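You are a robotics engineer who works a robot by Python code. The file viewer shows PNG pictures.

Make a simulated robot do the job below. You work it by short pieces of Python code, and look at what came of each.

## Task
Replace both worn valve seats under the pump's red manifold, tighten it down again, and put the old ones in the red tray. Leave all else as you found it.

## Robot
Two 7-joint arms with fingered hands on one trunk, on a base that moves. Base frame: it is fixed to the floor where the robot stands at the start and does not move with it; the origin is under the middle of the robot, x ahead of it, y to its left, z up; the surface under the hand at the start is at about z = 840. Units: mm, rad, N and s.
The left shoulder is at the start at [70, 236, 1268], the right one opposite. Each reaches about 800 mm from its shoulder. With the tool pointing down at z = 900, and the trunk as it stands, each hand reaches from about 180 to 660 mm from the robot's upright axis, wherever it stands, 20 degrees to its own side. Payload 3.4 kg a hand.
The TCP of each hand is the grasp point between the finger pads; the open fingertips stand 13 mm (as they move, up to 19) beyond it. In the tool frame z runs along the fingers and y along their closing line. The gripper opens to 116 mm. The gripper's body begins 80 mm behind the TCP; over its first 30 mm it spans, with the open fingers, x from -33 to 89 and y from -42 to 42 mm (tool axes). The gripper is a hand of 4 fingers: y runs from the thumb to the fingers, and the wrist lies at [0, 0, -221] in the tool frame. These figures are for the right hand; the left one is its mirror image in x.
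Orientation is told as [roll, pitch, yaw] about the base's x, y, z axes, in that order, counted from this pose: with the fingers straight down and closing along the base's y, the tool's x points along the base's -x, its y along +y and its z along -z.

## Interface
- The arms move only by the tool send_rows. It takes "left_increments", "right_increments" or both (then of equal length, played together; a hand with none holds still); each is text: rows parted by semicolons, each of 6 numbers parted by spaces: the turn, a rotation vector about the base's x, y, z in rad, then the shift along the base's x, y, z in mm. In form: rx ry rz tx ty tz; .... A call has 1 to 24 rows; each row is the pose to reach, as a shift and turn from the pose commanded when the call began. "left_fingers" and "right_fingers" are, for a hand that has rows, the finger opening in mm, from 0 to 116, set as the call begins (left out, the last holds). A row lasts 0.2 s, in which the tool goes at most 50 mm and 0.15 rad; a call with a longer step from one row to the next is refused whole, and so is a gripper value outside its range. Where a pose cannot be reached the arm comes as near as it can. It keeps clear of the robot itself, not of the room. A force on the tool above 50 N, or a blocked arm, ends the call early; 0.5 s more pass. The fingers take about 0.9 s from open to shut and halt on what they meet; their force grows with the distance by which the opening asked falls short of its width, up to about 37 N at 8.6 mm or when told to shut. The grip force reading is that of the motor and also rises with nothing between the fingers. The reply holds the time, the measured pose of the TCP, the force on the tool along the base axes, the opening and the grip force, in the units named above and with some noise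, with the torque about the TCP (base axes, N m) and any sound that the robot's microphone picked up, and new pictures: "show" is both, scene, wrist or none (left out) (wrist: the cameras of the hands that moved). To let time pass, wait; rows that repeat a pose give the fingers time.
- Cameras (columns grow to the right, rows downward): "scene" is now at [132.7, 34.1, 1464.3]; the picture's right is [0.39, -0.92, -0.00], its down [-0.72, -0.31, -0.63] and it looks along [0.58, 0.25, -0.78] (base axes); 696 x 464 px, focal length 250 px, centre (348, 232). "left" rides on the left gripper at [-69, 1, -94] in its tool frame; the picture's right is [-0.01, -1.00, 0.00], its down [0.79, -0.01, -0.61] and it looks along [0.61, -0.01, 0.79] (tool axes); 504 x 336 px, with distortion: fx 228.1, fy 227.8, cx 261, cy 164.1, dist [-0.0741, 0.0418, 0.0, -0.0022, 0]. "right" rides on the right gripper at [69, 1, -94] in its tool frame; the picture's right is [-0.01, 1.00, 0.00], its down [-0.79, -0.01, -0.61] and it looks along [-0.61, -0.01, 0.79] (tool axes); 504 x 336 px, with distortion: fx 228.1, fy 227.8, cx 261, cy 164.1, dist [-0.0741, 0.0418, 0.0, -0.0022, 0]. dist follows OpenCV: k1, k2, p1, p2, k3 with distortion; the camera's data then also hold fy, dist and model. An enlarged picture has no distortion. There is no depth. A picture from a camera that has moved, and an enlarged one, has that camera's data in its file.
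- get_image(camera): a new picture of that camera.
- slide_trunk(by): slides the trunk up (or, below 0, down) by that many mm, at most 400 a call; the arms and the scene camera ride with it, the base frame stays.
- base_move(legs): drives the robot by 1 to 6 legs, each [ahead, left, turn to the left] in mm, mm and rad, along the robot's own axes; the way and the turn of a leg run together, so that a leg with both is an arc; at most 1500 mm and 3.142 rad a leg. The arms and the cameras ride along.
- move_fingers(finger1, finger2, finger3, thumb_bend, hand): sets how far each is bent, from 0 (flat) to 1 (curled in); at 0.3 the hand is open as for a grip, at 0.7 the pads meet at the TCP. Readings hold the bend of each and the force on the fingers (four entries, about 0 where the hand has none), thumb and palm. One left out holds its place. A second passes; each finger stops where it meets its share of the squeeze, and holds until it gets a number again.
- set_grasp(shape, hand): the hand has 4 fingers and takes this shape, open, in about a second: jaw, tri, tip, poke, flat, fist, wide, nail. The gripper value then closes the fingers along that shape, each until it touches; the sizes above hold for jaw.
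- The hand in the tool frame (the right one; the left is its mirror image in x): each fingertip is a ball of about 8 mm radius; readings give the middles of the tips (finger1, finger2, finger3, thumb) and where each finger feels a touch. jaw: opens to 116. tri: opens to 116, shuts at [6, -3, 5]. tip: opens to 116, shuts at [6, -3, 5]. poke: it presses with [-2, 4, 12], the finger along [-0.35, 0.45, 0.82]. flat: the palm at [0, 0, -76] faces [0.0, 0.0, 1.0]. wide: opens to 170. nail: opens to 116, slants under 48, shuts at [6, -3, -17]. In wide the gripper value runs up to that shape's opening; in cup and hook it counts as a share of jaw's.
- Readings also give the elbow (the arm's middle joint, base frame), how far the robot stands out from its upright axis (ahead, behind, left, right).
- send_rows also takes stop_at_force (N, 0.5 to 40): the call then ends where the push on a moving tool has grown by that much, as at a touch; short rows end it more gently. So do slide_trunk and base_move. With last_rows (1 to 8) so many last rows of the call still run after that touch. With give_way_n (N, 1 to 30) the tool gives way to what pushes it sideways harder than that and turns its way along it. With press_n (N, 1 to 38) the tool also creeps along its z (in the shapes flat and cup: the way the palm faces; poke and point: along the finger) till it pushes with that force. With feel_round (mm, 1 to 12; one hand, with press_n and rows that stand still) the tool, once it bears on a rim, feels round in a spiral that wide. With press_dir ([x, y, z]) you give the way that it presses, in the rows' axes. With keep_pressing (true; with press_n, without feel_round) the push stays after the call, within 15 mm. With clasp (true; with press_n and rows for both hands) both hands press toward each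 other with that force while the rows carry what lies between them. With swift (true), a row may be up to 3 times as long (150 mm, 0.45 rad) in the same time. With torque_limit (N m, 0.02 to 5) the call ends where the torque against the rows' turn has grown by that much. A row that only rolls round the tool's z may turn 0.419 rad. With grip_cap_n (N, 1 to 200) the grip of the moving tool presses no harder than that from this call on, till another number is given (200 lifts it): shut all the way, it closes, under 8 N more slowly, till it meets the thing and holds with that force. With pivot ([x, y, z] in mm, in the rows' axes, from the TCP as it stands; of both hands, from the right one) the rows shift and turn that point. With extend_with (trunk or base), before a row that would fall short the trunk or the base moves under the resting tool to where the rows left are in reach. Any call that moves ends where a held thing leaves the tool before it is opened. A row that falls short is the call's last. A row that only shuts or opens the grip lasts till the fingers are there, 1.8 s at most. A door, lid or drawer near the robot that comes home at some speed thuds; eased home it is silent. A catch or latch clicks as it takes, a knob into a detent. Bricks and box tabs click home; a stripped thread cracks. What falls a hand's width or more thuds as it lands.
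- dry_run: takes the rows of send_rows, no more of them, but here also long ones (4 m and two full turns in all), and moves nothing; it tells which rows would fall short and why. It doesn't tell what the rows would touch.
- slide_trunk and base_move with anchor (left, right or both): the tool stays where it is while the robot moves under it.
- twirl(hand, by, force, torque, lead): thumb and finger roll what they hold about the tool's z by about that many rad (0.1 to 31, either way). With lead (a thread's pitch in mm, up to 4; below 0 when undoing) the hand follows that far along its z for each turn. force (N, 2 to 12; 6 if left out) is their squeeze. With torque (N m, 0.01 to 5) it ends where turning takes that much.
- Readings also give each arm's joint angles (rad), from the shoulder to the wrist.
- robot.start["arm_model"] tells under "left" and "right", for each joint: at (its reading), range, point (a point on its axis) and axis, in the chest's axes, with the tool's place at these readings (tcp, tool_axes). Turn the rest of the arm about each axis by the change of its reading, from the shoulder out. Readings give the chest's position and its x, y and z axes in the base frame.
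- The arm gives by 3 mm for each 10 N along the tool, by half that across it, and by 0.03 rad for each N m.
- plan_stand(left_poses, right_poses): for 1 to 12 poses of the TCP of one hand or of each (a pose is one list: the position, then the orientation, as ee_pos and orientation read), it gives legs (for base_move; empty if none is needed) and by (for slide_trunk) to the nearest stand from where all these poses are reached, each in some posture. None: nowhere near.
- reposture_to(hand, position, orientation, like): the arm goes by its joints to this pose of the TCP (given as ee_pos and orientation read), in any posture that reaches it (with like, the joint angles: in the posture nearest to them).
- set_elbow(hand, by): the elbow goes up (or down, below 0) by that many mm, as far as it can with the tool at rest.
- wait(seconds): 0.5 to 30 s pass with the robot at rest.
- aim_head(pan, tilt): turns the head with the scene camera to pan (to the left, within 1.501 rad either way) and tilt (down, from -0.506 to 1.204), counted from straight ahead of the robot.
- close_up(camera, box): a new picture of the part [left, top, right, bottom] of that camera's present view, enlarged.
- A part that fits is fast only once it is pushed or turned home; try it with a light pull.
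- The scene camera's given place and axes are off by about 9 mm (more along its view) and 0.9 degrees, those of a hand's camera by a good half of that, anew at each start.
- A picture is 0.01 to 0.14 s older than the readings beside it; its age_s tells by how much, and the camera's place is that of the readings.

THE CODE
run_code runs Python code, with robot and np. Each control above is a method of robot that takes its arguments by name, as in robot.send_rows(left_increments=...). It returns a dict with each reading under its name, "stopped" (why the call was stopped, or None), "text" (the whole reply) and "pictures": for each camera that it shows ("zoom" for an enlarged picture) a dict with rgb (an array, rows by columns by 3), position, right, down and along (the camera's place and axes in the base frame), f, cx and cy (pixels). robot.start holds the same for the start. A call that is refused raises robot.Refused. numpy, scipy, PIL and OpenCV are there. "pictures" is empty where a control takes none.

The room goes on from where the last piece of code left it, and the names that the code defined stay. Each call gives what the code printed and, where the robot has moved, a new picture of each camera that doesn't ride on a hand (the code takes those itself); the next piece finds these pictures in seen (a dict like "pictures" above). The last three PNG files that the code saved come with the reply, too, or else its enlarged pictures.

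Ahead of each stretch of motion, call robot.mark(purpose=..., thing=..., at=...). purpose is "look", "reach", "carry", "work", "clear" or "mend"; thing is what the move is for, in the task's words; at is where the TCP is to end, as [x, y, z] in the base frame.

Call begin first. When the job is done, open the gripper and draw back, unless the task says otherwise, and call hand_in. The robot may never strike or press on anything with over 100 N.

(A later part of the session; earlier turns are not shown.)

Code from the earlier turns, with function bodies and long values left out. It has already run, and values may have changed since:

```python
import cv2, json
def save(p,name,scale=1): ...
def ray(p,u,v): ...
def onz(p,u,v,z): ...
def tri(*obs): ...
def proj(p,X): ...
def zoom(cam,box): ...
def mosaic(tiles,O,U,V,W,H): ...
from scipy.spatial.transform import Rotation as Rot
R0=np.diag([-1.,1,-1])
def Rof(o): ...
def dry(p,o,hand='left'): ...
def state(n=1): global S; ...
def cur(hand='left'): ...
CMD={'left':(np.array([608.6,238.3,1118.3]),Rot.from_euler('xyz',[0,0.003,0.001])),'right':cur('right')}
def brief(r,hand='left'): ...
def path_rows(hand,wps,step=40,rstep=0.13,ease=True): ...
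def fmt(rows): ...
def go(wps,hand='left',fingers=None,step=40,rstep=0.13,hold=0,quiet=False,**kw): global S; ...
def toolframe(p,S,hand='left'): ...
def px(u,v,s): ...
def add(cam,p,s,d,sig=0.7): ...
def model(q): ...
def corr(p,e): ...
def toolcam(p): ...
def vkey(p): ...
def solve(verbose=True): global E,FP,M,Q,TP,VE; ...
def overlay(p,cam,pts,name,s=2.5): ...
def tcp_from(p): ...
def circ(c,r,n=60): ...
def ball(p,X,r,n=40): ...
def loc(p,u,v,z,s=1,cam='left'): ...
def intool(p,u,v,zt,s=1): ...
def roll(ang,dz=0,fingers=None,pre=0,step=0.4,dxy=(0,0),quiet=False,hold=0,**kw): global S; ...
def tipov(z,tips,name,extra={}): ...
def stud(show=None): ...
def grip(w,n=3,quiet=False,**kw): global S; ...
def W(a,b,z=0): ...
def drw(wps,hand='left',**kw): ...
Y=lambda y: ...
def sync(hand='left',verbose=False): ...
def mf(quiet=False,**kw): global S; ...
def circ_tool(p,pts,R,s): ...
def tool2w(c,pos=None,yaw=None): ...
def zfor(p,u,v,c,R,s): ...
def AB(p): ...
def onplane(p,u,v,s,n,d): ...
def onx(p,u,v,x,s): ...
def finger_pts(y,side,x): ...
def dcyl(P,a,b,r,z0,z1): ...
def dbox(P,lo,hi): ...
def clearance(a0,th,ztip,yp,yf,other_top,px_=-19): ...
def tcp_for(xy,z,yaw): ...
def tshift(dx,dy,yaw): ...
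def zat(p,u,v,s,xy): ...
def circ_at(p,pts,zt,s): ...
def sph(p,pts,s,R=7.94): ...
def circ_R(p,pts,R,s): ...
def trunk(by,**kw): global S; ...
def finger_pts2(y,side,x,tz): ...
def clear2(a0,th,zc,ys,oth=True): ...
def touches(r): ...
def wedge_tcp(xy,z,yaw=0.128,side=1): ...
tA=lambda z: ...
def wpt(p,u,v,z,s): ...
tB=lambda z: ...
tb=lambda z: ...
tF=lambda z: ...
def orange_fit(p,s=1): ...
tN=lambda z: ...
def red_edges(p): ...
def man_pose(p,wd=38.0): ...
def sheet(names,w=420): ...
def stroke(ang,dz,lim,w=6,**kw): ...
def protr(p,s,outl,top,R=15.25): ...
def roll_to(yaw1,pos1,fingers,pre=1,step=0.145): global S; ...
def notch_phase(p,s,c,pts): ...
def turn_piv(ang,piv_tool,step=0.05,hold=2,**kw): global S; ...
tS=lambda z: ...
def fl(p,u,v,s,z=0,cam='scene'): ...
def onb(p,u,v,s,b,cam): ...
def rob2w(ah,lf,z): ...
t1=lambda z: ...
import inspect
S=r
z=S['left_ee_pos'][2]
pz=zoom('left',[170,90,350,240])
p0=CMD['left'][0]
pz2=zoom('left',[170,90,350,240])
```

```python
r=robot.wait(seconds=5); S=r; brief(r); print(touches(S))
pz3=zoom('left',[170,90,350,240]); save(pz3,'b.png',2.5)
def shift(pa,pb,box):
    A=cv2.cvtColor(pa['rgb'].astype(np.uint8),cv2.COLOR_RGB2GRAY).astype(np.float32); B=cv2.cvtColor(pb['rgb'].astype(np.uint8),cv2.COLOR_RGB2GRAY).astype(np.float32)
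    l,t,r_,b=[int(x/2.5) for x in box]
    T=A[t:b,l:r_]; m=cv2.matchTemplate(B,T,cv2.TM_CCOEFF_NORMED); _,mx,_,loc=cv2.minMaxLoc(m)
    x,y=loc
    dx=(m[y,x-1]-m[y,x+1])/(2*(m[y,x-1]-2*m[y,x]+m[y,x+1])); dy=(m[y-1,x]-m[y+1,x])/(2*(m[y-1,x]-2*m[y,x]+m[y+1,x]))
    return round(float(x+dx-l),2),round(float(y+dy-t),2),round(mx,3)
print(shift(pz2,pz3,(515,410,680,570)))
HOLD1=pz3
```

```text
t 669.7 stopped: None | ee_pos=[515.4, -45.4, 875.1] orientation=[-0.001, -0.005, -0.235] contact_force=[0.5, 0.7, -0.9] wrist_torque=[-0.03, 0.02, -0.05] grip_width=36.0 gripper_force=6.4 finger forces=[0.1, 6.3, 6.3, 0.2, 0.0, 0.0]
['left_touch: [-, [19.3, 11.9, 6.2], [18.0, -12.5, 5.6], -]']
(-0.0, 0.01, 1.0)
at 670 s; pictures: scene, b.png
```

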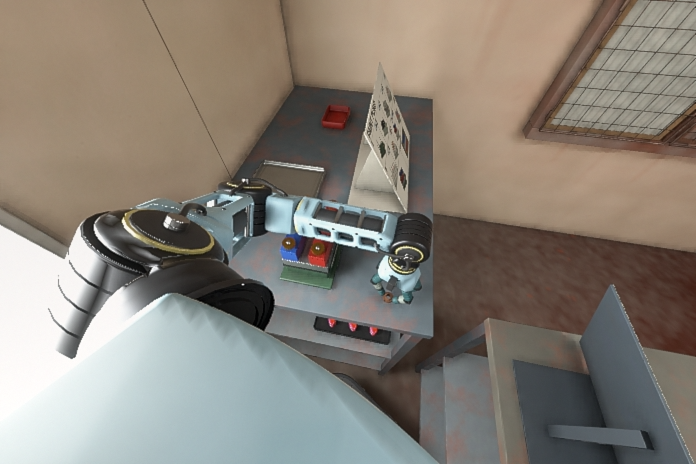

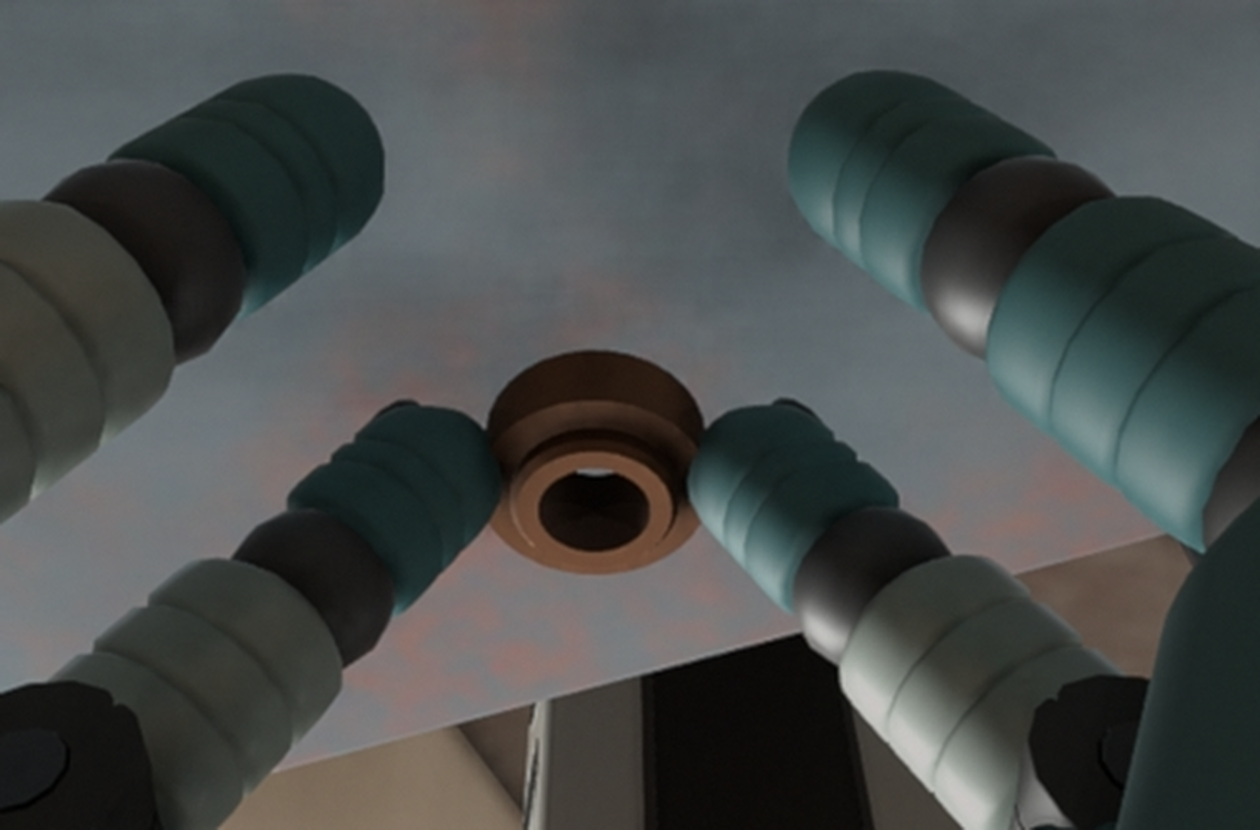

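```python
p0=CMD['left'][0]; tgt=rob2w(380,150,1050)
wp=[(p0+[0,0,15],None,15),(tgt-[0,0,15],None,30),(tgt,None,15)]
print(drw(wp)[:100])
go(wp)
print(touches(S), S['left_elbow'],S['right_elbow'],S['stands out'])
pz=zoom('left',[170,90,350,240]); print(shift(HOLD1,pz,(515,410,680,570)))
def arc(pose,leg,n=10):
    x,y,h=pose; out=[]
    for i in range(1,n+1):
        t=i/n; th=leg[2]*t
        if abs(leg[2])<1e-6: dx,dy=leg[0]*t,leg[1]*t
        else:
            s,c=np.sin(th)/leg[2],(1-np.cos(th))/leg[2]
            dx,dy=s*leg[0]-c*leg[1],c*leg[0]+s*leg[1]
        out.append((x+dx*np.cos(h)-dy*np.sin(h),y+dx*np.sin(h)+dy*np.cos(h),h+th))
    return out
def leg_to(pose,goal):
    x,y,h=pose; dx,dy=goal[0]-x,goal[1]-y; th=goal[2]-h
    lx,ly=dx*np.cos(h)+dy*np.sin(h),-dx*np.sin(h)+dy*np.cos(h)
    if abs(th)<1e-6: return [float(lx),float(ly),0.0]
    s,c=np.sin(th)/th,(1-np.cos(th))/th
    v=np.linalg.solve([[s,-c],[c,s]],[lx,ly]); return [float(v[0]),float(v[1]),float(th)]
def w2r(p):
    x,y,h=S['robot x, y, heading']; d=np.array(p[:2])-[x,y]; return np.array([d[0]*np.cos(h)+d[1]*np.sin(h),-d[0]*np.sin(h)+d[1]*np.cos(h)])
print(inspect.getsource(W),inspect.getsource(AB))
print(AB(np.r_[S['robot x, y, heading'][:2],0]), w2r(S['left_elbow']),w2r(S['right_elbow']),w2r(S['left_ee_pos']),w2r(S['right_ee_pos']))
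```

```text
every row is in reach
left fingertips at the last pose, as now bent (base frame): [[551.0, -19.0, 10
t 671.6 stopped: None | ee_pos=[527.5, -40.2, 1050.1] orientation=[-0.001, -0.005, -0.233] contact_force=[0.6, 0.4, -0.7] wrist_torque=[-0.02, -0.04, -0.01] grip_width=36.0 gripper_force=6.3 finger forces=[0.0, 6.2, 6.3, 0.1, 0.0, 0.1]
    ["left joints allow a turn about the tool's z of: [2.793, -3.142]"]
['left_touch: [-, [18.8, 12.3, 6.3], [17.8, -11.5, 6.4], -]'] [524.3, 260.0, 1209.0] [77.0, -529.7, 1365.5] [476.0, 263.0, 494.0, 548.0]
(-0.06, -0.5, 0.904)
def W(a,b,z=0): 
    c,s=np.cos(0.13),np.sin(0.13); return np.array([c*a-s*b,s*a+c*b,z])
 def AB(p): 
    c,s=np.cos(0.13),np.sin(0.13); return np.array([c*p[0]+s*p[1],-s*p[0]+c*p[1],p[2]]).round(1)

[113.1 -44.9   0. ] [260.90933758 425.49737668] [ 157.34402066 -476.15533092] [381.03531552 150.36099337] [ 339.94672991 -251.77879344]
at 672 s; pictures: scene, 927_zoom.png
```

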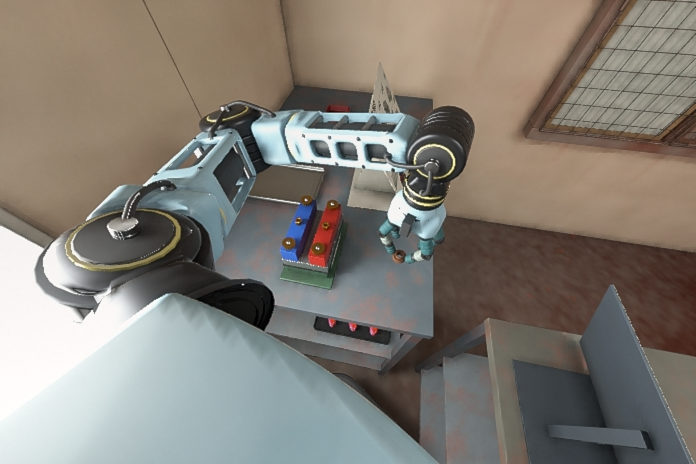

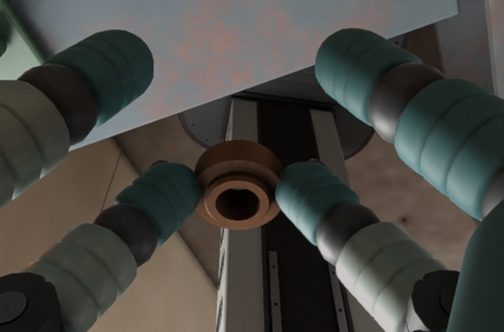

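```python
def bpose(): 
    x,y,h=S['robot x, y, heading']; q=AB(np.array([x,y,0.])); return (q[0],q[1],h-0.13)
def track(pose,goals,n=5):
    legs=[]
    pts={'FL':(215,225),'FR':(215,-225),'RL':(-263,200),'RR':(-263,-200),'Lh':w2r(S['left_ee_pos']),'Rh':w2r(S['right_ee_pos']),'Le':w2r(S['left_elbow']),'Re':w2r(S['right_elbow'])}
    for g in goals:
        l=leg_to(pose,g); legs.append(l)
        for (x,y,h) in arc(pose,l,n):
            print(f'{x:6.0f}{y:6.0f}{h:6.2f} |',' '.join(f"{k}({x+v[0]*np.cos(h)-v[1]*np.sin(h):.0f},{y+v[0]*np.sin(h)+v[1]*np.cos(h):.0f})" for k,v in pts.items()))
        pose=g
    return legs
print(bpose())
legs=track(bpose(),[(-200,60,-0.95),(-700,130,-1.571)]); print(legs)
```

```text
(np.float64(113.1), np.float64(-44.9), -0.531)
    47   -35 -0.61 | FL(353,25) FR(93,-342) RL(-52,280) RR(-283,-46) Lh(445,-132) Rh(180,-436) Le(506,163) Re(-99,-514)
   -17   -19 -0.70 | FL(292,15) FR(3,-329) RL(-90,303) RR(-347,-3) Lh(371,-149) Rh(81,-430) Le(456,139) Re(-203,-485)
   -80     2 -0.78 | FL(231,10) FR(-86,-309) RL(-126,330) RR(-408,46) Lh(296,-160) Rh(-17,-416) Le(405,120) Re(-304,-446)
  -141    29 -0.87 | FL(169,11) FR(-174,-281) RL(-159,359) RR(-464,99) Lh(220,-164) Rh(-113,-393) Le(352,105) Re(-402,-400)
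  -200    60 -0.95 | FL(108,16) FR(-258,-246) RL(-190,390) RR(-516,158) Lh(144,-162) Rh(-207,-363) Le(298,95) Re(-496,-345)
  -302    49 -1.07 | FL(-2,-33) FR(-397,-247) RL(-251,375) RR(-603,185) Lh(12,-215) Rh(-361,-370) Le(196,22) Re(-646,-316)
  -404    50 -1.20 | FL(-117,-68) FR(-536,-232) RL(-314,368) RR(-686,223) Lh(-126,-250) Rh(-515,-358) Le(87,-38) Re(-791,-269)
  -506    65 -1.32 | FL(-235,-89) FR(-671,-199) RL(-377,369) RR(-765,270) Lh(-267,-268) Rh(-667,-327) Le(-29,-84) Re(-929,-205)
  -605    91 -1.45 | FL(-355,-94) FR(-802,-150) RL(-439,377) RR(-836,327) Lh(-409,-268) Rh(-813,-277) Le(-151,-115) Re(-1058,-124)
  -700   130 -1.57 | FL(-475,-85) FR(-925,-85) RL(-500,393) RR(-900,393) Lh(-550,-251) Rh(-952,-210) Le(-275,-131) Re(-1176,-27)
[[-304.1000709152727, -134.7889757335326, -0.41899999999999993], [-222.8917141954966, -462.1377970698224, -0.621]]
at 672 s; pictures: none, as the robot has not moved
```

```python
p=robot.get_image(camera='scene')['pictures']['scene']; save(p,'a.png',2)
for (u,v,z) in [(581,338,830),(514,361,830),(485,319,830),(613,285,1100),(613,285,1150),(613,285,1180),(695,440,1150),(592,374,830),(550,430,830),(648,440,1050)]:
    print(u,v,z,fl(p,u,v,1,z))
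```

```text
581 338 830 [ 498. -564.  830.]
514 361 830 [ 414. -401.  830.]
485 319 830 [ 498. -347.  830.]
613 285 1100 [ 481. -416. 1100.]
613 285 1150 [ 448. -364. 1150.]
613 285 1180 [ 428. -334. 1180.]
695 440 1150 [ 291. -377. 1150.]
592 374 830 [ 422. -564.  830.]
550 430 830 [ 300. -449.  830.]
648 440 1050 [ 295. -426. 1050.]
at 672 s; pictures: a.png
```

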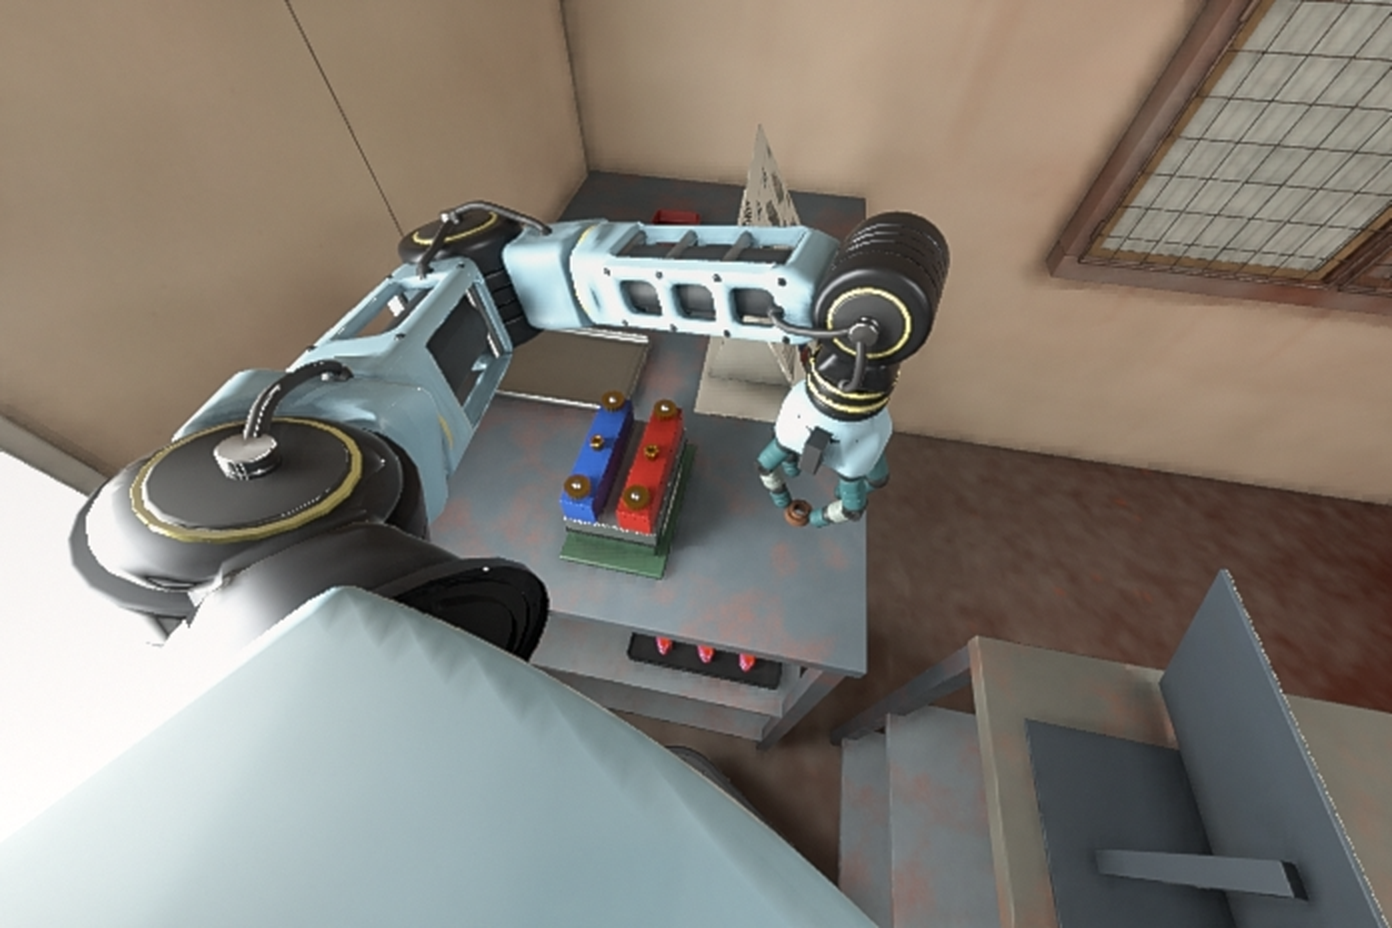

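```python
legs=track(bpose(),[(-130,100,-0.95),(-380,135,-1.571)]); print(legs)
```

```text
60   -24 -0.61 | FL(365,35) FR(106,-332) RL(-40,291) RR(-270,-36) Lh(458,-121) Rh(192,-426) Le(519,173) Re(-86,-504)
     9     1 -0.70 | FL(318,35) FR(29,-310) RL(-64,323) RR(-321,17) Lh(397,-129) Rh(107,-411) Le(482,159) Re(-177,-465)
   -40    30 -0.78 | FL(271,38) FR(-46,-281) RL(-86,357) RR(-368,73) Lh(336,-132) Rh(23,-388) Le(445,148) Re(-264,-419)
   -87    63 -0.87 | FL(224,45) FR(-119,-246) RL(-105,393) RR(-409,134) Lh(275,-130) Rh(-58,-359) Le(407,140) Re(-347,-365)
  -130   100 -0.95 | FL(178,56) FR(-188,-206) RL(-120,430) RR(-446,198) Lh(214,-122) Rh(-137,-323) Le(368,135) Re(-426,-305)
  -181    94 -1.07 | FL(119,13) FR(-276,-202) RL(-130,421) RR(-482,230) Lh(133,-169) Rh(-240,-324) Le(317,68) Re(-525,-271)
  -232    95 -1.20 | FL(56,-23) FR(-364,-187) RL(-142,413) RR(-514,267) Lh(46,-205) Rh(-343,-313) Le(259,7) Re(-619,-225)
  -283   102 -1.32 | FL(-12,-51) FR(-448,-161) RL(-154,406) RR(-541,308) Lh(-44,-230) Rh(-444,-289) Le(194,-46) Re(-706,-167)
  -333   116 -1.45 | FL(-83,-70) FR(-529,-126) RL(-167,401) RR(-564,352) Lh(-136,-244) Rh(-540,-253) Le(122,-91) Re(-786,-99)
  -380   135 -1.57 | FL(-155,-80) FR(-605,-80) RL(-180,398) RR(-580,398) Lh(-230,-246) Rh(-632,-205) Le(45,-126) Re(-856,-22)
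[[-279.2356754471544, -57.47340172342788, -0.41899999999999993], [-111.4458570977483, -231.0688985349112, -0.621]]
at 672 s; pictures: none, as the robot has not moved
```

```python
robot.mark(purpose='mend',thing='worn valve seat that fell on the floor',at=[float(x) for x in W(-230,-246,1050)])
r=robot.aim_head(pan=-0.5,tilt=1.1); S=r
r=robot.base_move(legs=legs); S=r; brief(r); print(bpose(),touches(S))
p=r['pictures']['scene']; save(p,'a.png',2)
pz=zoom('left',[170,90,350,240]); print(shift(HOLD1,pz,(515,410,680,570)))
```

```text
t 677.5 stopped: None | ee_pos=[-192.3, -272.9, 1051.5] orientation=[0.002, -0.004, -1.288] contact_force=[0.0, -1.2, 0.5] wrist_torque=[0.02, -0.03, 0.01] grip_width=36.0 gripper_force=6.3 finger forces=[0.0, 6.2, 6.2, 0.1, 0.0, 0.1]
(np.float64(-375.3), np.float64(131.9), -1.576) ['left_touch: [-, [19.2, 12.0, 5.9], [17.5, -11.5, 5.7], -]']
(-0.2, -1.08, 0.8)
at 677 s; pictures: scene, a.png
```

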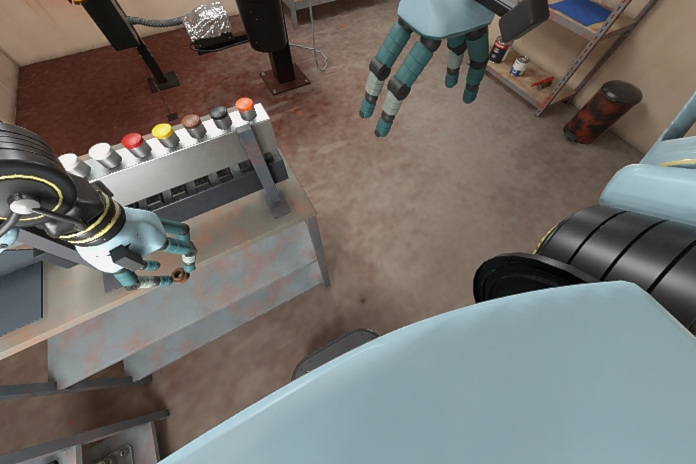

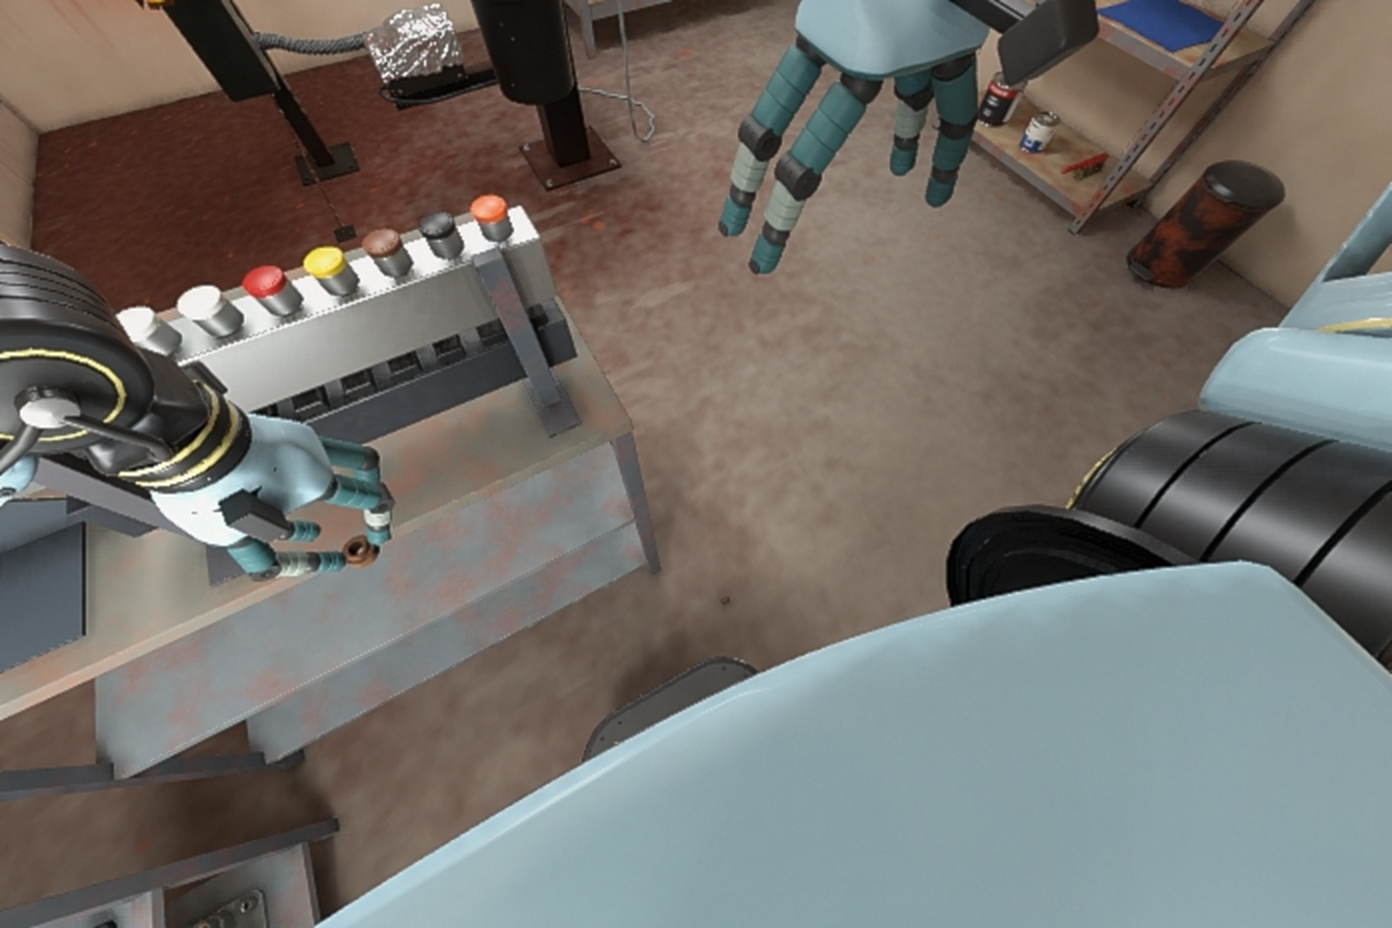

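```python
pzs=zoom('scene',[332,280,392,320]); save(pzs,'a.png',1.5)
pr=robot.get_image(camera='right')['pictures']['right']; save(pr,'b.png',2)
pl=zoom('left',[170,90,350,240]); save(pl,'c.png',2)
print(fl(p,725,600,2,12), fl(p,655,572,2,0), fl(p,633,428,2,830))
```

```text
[-629. -218.   12.] [-491. -387.    0.] [-507. -358.  830.]
at 677 s; pictures: a.png, b.png, c.png
```

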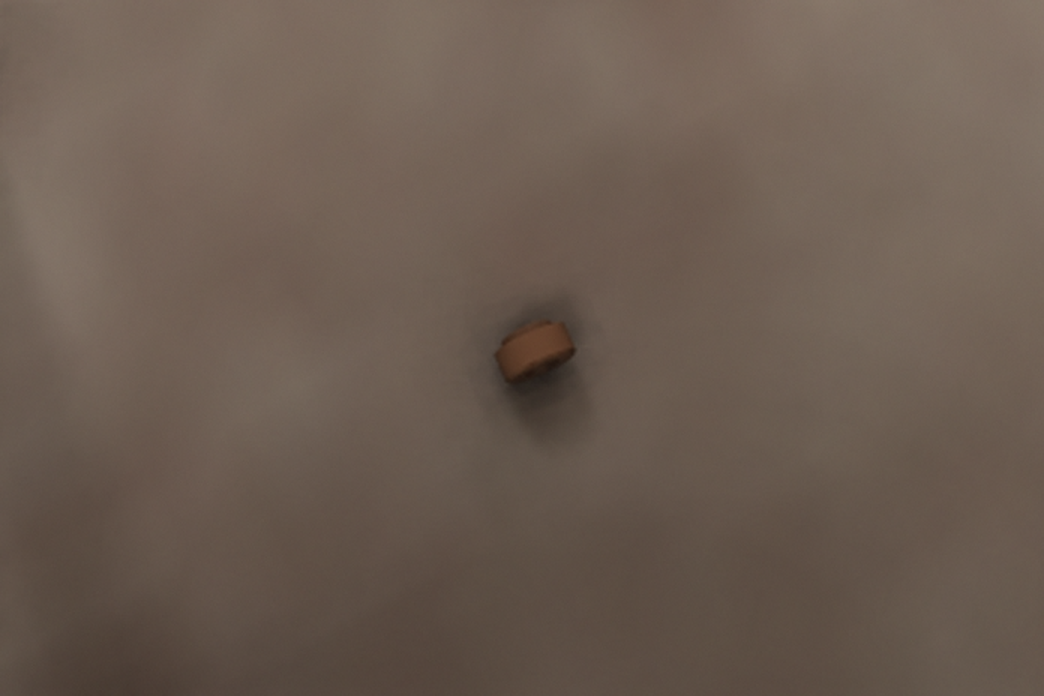

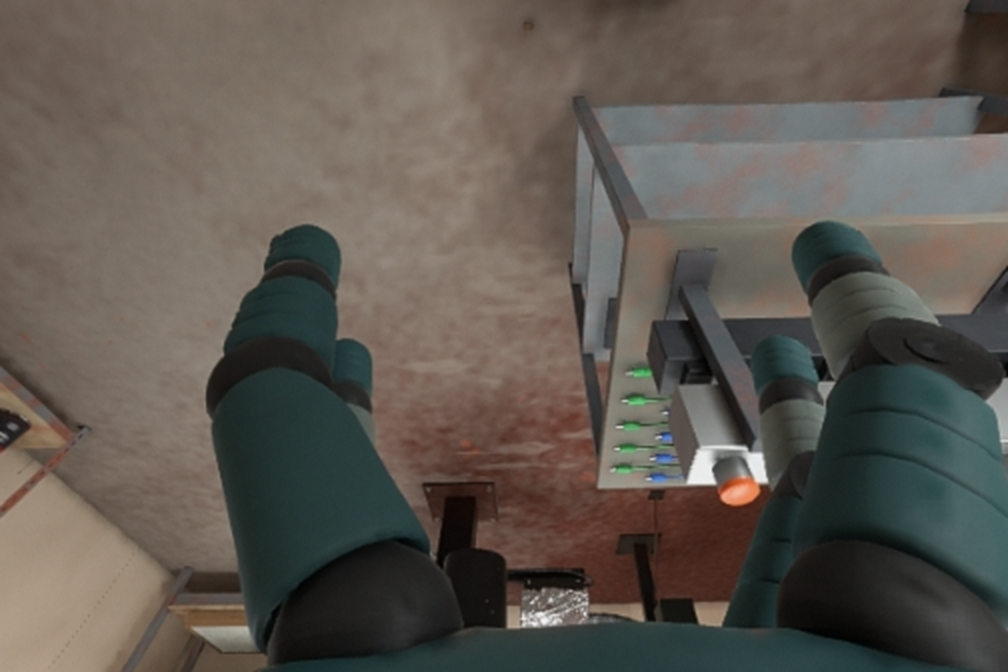

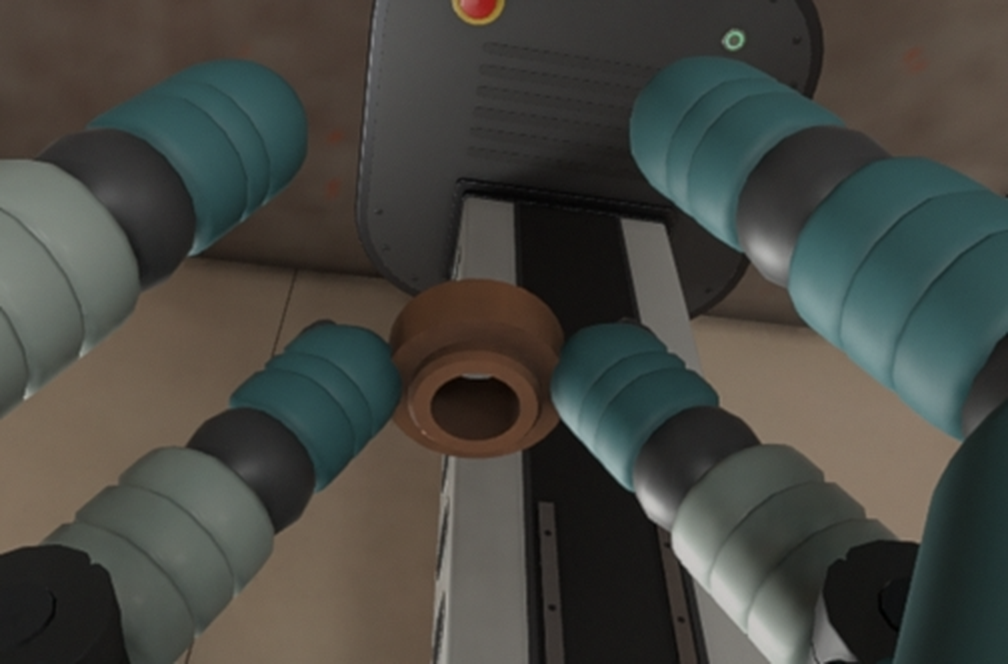

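```python
pl=robot.get_image(camera='left')['pictures']['left']; save(pl,'a.png',2.5)
a1=fl(pzs,497,357,1.5,12.5); a2=fl(pzs,570,322,1.5,12.5); a3=fl(pzs,510,382,1.5,12.5); a4=fl(pzs,577,350,1.5,12.5)
P=lambda u,v,z: AB(onz(corr(pzs,E['scene']),*px(u,v,1.5),z))
print(P(497,357,12.5),P(566,322,12.5),P(508,382,12.5),P(577,350,12.5),P(537,352,12.5))
```

```text
[-618.8 -219.2   12.5] [-644.1 -218.4   12.5] [-618.  -210.6   12.5] [-642.8 -208.9   12.5] [-631.  -214.5   12.5]
at 677 s; pictures: a.png
```

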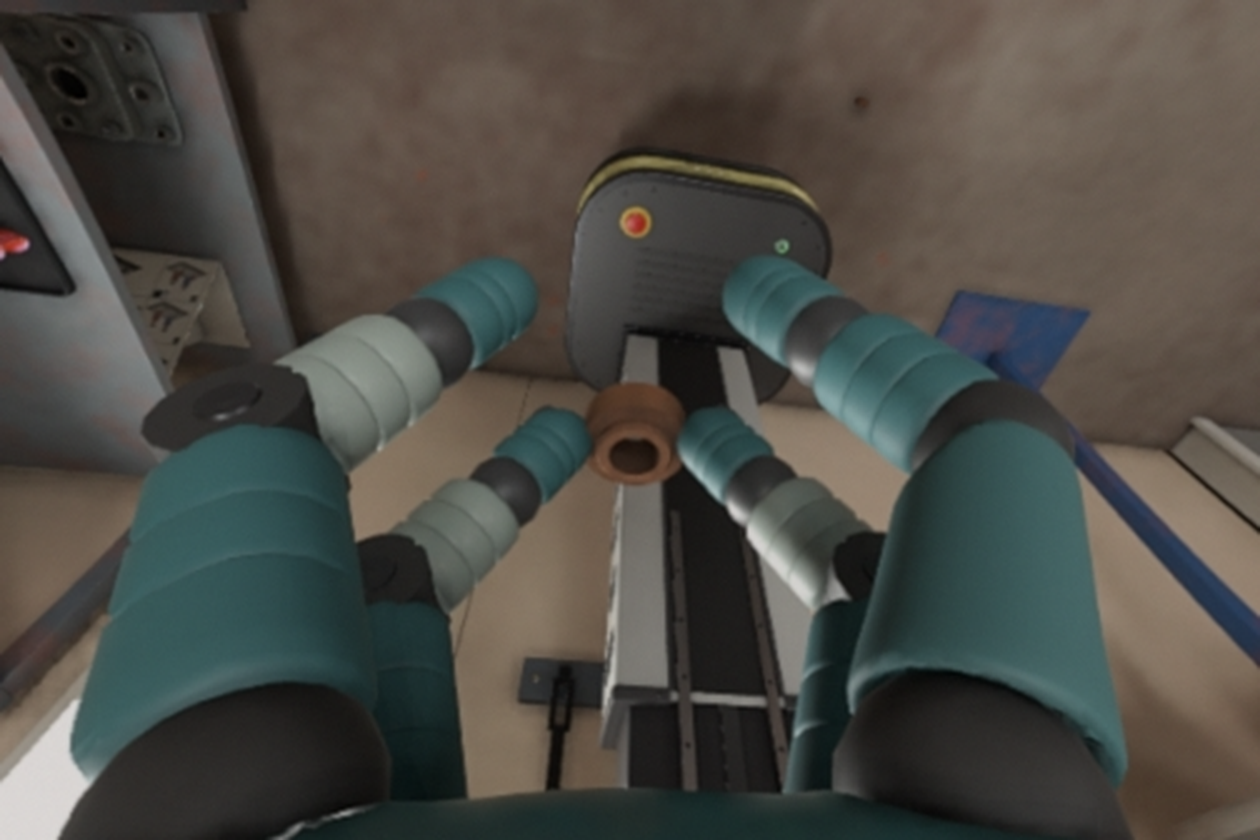

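```python
for (u,v) in [(958,291),(1090,311),(1040,390),(935,335),(998,365),(860,102),(1170,450),(1195,420),(530,379),(770,403)]:
    print(u,v,fl(pl,u,v,2.5,0,'left'))
o,d=ray(corr(pl,E['left']),*px(1255,640,2.5)); print(AB(o),AB(d*1000))
pzz=zoom('left',[380,130,504,336]); save(pzz,'a.png',1.5)
print(S['right_elbow'],AB(np.array(S['right_elbow'])),S['stands out'])
```

```text
958 291 [-995.  120.    0.]
1090 311 [-1334.   114.     0.]
1040 390 [-1346.   342.     0.]
935 335 [-995.  235.    0.]
998 365 [-1194.   288.     0.]
860 102 [-632. -205.    0.]
1170 450 [-1846.   475.     0.]
1195 420 [-1833.   366.     0.]
530 379 [-60. 511.   0.]
770 403 [-662.  491.    0.]
[-218.2 -315.1 1148.1] [-802.1  489.3 -342.5]
[-840.2, -123.9, 1364.4] [-849.2  -13.9 1364.4] [475.0, 263.0, 492.0, 550.0]
at 677 s; pictures: a.png
```

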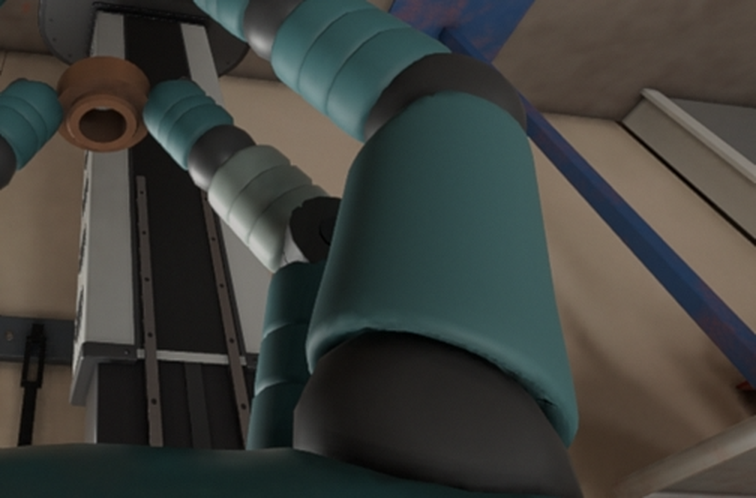

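```python
robot.mark(purpose='look',thing='stand to the right of the robot',at=[float(x) for x in S['left_ee_pos']])
r=robot.aim_head(pan=-1.5,tilt=0.45); S=r
p=r['pictures']['scene']; save(p,'a.png',2)
```

```text
at 679 s; pictures: scene, a.png
```

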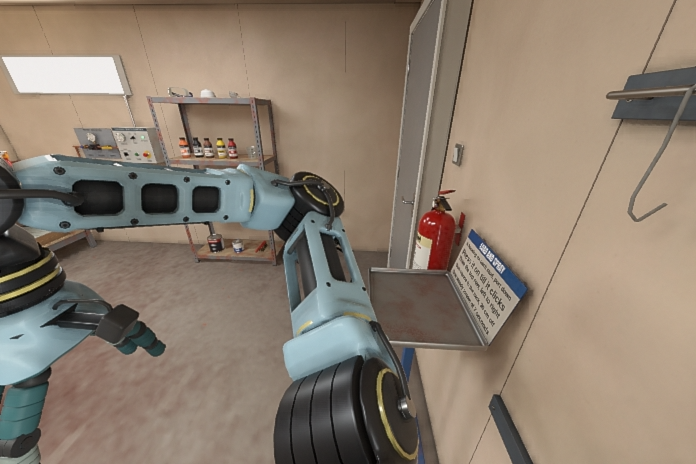

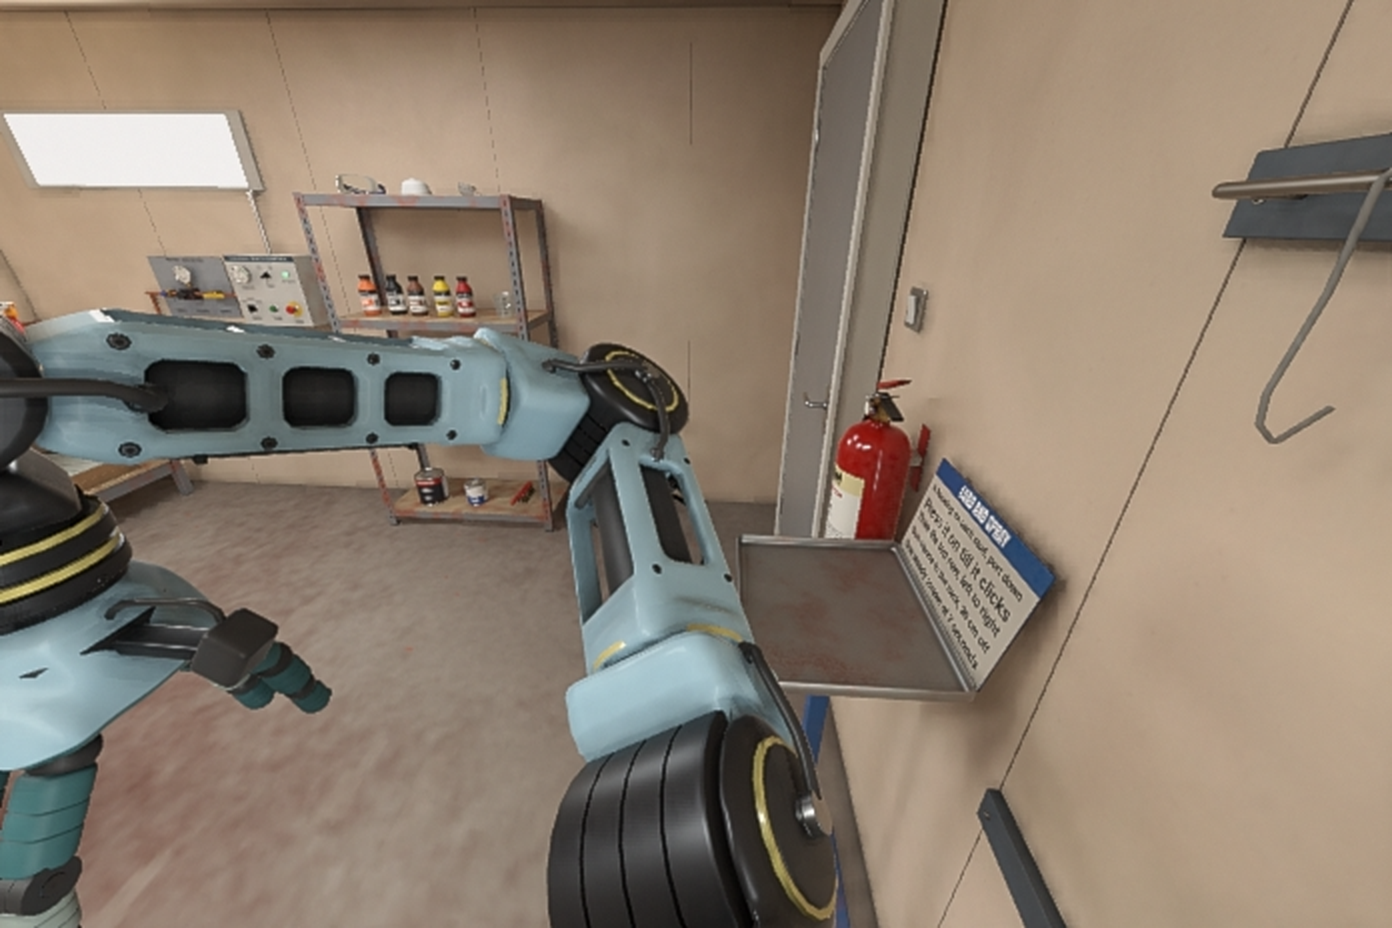

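```python
for z in (850,900,950,1000,1050):
    print(z,[tuple(fl(p,u,v,2,z)[:2]) for (u,v) in [(741,538),(897,546),(975,693),(780,685)]])
def onb(p,u,v,s,b,cam='scene'):
    o,d=ray(corr(p,E[cam]),*px(u,v,s)); ob=AB(o); db=AB(d*1000)/1000
    return (ob+db*(b-ob[1])/db[1]).round(0)
for (u,v,b) in [(1226,236,490),(1260,150,490),(1215,190,440),(1270,440,440),(1332,408,410),(995,790,490),(1055,580,470),(945,460,470),(925,425,490),(840,470,350)]:
    print(u,v,onb(p,u,v,2,b))
```

```text
850 [(np.float64(-1472.0), np.float64(112.0)), (np.float64(-1472.0), np.float64(468.0)), (np.float64(-1070.0), np.float64(474.0)), (np.float64(-1060.0), np.float64(170.0))]
900 [(np.float64(-1397.0), np.float64(109.0)), (np.float64(-1396.0), np.float64(438.0)), (np.float64(-1026.0), np.float64(444.0)), (np.float64(-1016.0), np.float64(163.0))]
950 [(np.float64(-1321.0), np.float64(106.0)), (np.float64(-1321.0), np.float64(408.0)), (np.float64(-981.0), np.float64(413.0)), (np.float64(-972.0), np.float64(155.0))]
1000 [(np.float64(-1246.0), np.float64(102.0)), (np.float64(-1245.0), np.float64(377.0)), (np.float64(-936.0), np.float64(382.0)), (np.float64(-928.0), np.float64(148.0))]
1050 [(np.float64(-1170.0), np.float64(99.0)), (np.float64(-1170.0), np.float64(347.0)), (np.float64(-891.0), np.float64(351.0)), (np.float64(-884.0), np.float64(140.0))]
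1226 236 [-988.  490. 1503.]
1260 150 [-990.  490. 1566.]
1215 190 [-954.  440. 1535.]
1270 440 [-827.  440. 1378.]
1332 408 [-778.  410. 1416.]
995 790 [-982.  490.  752.]
1055 580 [-998.  470. 1127.]
945 460 [-1348.   470.  1124.]
925 425 [-1519.   490.  1129.]
840 470 [-1616.   350.   968.]
at 679 s; pictures: none, as the robot has not moved
```

```python
FS=W(-631,-214.5,12.5)
robot.mark(purpose='mend',thing='worn valve seat that fell on the floor',at=[float(FS[0]),float(FS[1]),18.0])
r=robot.aim_head(pan=-0.1,tilt=1.2); S=r
l=leg_to(bpose(),(-565,125,-1.571)); print(l)
r=robot.base_move(legs=[l]); S=r; brief(r); print(bpose(),touches(S))
p=r['pictures']['scene']; save(p,'a.png',2)
for h in ('left','right'): CMD[h]=cur(h); sync(h,True)
```

```text
[7.4128686849269085, -189.6808489230323, 0.0050000000000001155]
t 683.5 stopped: None | ee_pos=[-375.4, -303.4, 1049.5] orientation=[0.001, -0.004, -1.276] contact_force=[-0.3, -0.7, 0.5] wrist_torque=[-0.01, 0.03, 0.01] grip_width=36.0 gripper_force=6.3 finger forces=[0.0, 6.2, 6.2, 0.0, 0.0, 0.0]
(np.float64(-561.4), np.float64(124.7), -1.568) ['left_touch: [-, [18.2, 11.8, 6.4], [17.2, -11.5, 5.7], -]']
cmd est [-377.21 -303.07 1050.9 ] had [-375.4 -303.4 1049.5]
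cmd est [-780.83 -313.29 1236.18] had [-781.2 -314.4 1236. ]
at 684 s; pictures: scene, a.png
```

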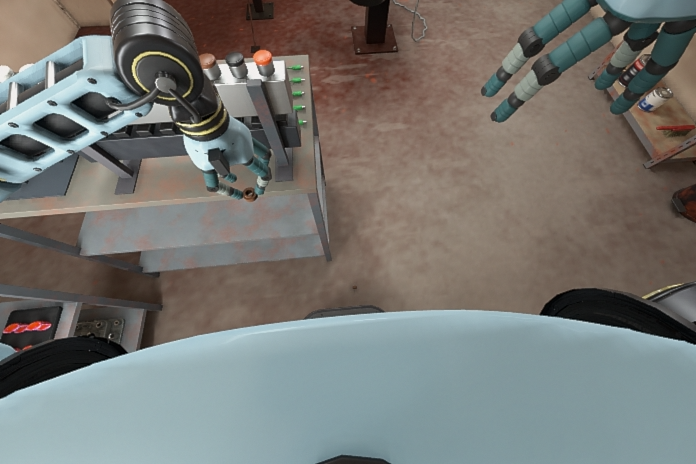

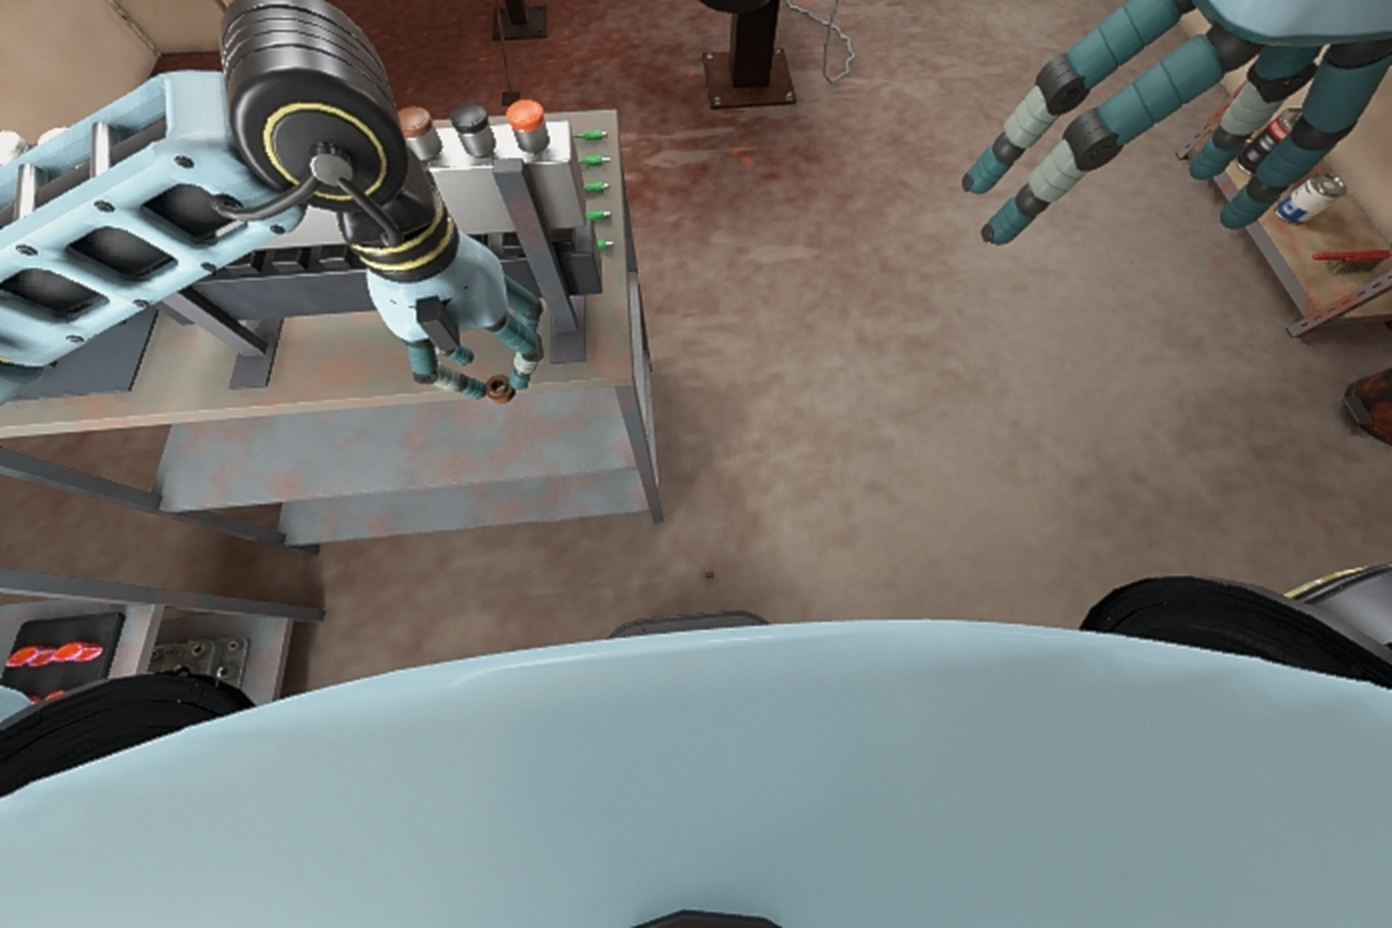

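```python
pzs=zoom('scene',[334,274,376,302]); save(pzs,'a.png',1.5)
print(fl(p,709,575,2,12.5))
YF=0.08; PF=0.15
RF=Rot.from_euler('z',YF)*Rot.from_euler('y',PF)
def tcp_pair1(c,R): return np.array(c)-R.as_matrix()@R0@np.array([-19.2,0,5.5])
TF=tcp_pair1(FS,RF); print(TF, RF.as_euler('xyz'))
print(drw([(TF+[0,0,773+90],RF,45)]))
print(drw([(TF+[0,0,773+90],RF,45),(TF+[0,0,773],RF,45)])[:200])
RF2=Rot.from_euler('z',YF-np.pi)*Rot.from_euler('y',PF)
print(drw([(tcp_pair1(FS,RF2)+[0,0,773],RF2,45)])[:200])
```

```text
[-625. -215.   12.]
[-615.97343732 -295.94062042   20.80745307] [6.9388939e-18 1.5000000e-01 8.0000000e-02]
every row is in reach
left fingertips at the last pose, as now bent (base frame): [[-600.0, -269.0, 876.0], [-637.0, -280.0, 880.0], [-634.0, -316.0, 880.0], [-595.0, -321.0, 876.0]]
every row is in reach
left fingertips at the last pose, as now bent (base frame): [[-600.0, -269.0, 786.0], [-637.0, -280.0, 790.0], [-634.0, -316.0, 790.0], [-595.0, -321.0, 786.0]]
every row is in reach
left fingertips at the last pose, as now bent (base frame): [[-595.0, -320.0, 786.0], [-558.0, -310.0, 790.0], [-561.0, -274.0, 790.0], [-599.0, -269.0, 786.0]]
at 684 s; pictures: scene, a.png
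```

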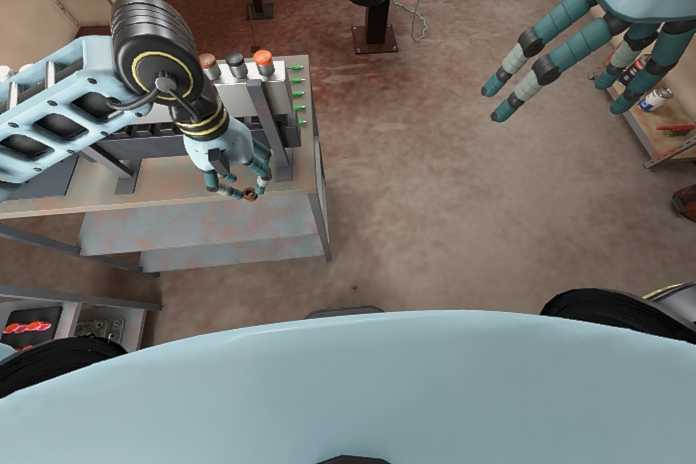

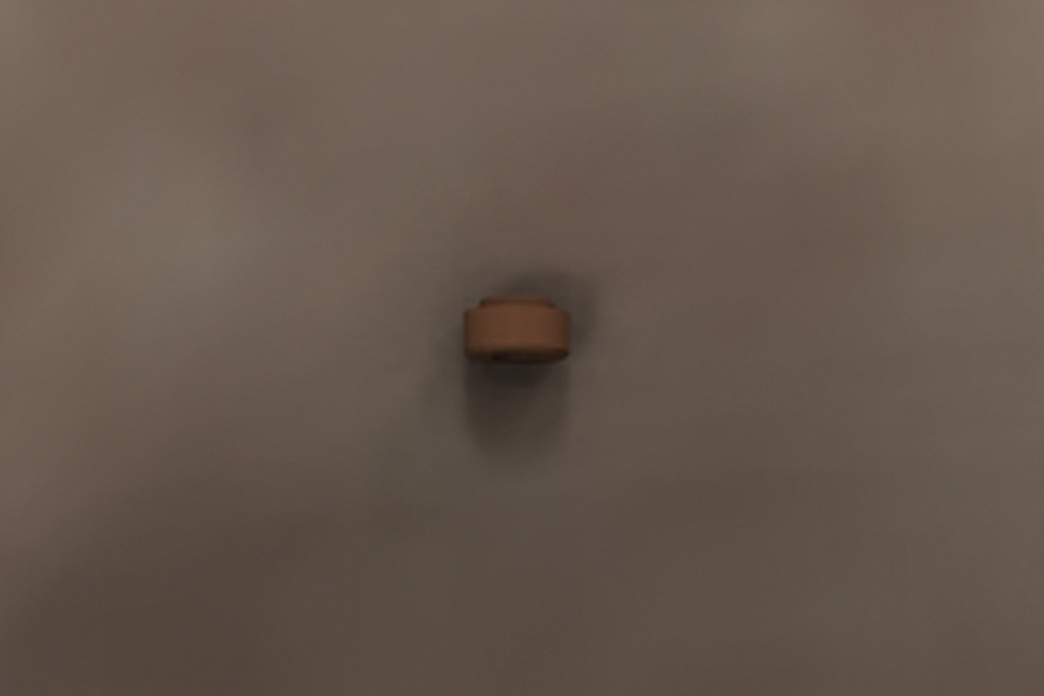

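```python
P=lambda u,v,z: onz(corr(pzs,E['scene']),*px(u,v,1.5),z)
A_,B_=P(464,335,12.5),P(570,333,12.5); print(A_,B_,np.arctan2(*(A_-B_)[[1,0]]))
FS=P(517,328,12.5); print(FS,AB(FS))
YF=float(np.arctan2(*(A_-B_)[[1,0]])); YF=float(np.clip(YF,0.0,0.15)); RF=Rot.from_euler('z',YF)*Rot.from_euler('y',PF)
TF=tcp_pair1(FS,RF)
robot.mark(purpose='mend',thing='worn valve seat that fell on the floor',at=[float(x) for x in TF])
go([(TF+[0,0,773+85],RF,32)],rstep=0.11)
print(touches(S),AB(np.array(S['left_elbow'])),AB(np.array(S['right_elbow'])),S['stands out'],S['trunk travel left (down, up)'])
pz=zoom('left',[170,90,350,240]); print(shift(HOLD1,pz,(515,410,680,570))); save(pz,'b.png',2.5)
```

```text
[-582.53772909 -292.67253882   12.5       ] [-607.30379697 -294.25585838   12.5       ] 0.06384411675064204
[-594.87138365 -294.85206091   12.5       ] [-628.1 -215.2   12.5]
t 686.8 stopped: None | ee_pos=[-612.6, -296.5, 878.9] orientation=[0.0, 0.149, 0.063] contact_force=[1.1, 0.0, 0.7] wrist_torque=[-0.03, -0.05, 0.0] grip_width=36.0 gripper_force=5.9 finger forces=[0.0, 6.2, 6.0, 0.0, 0.1, 0.1]
    ["left joints allow a turn about the tool's z of: [4.538, -2.094]"]
['left_touch: [-, [18.4, 11.8, 6.5], [18.8, -11.9, 6.3], -]'] [-310.9 -152.6 1089.1] [-1040.9   -26.   1366. ] [405.0, 263.0, 304.0, 549.0] [-772.0, 168.0]
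(1.04, -0.85, 0.784)
at 687 s; pictures: scene, b.png
```

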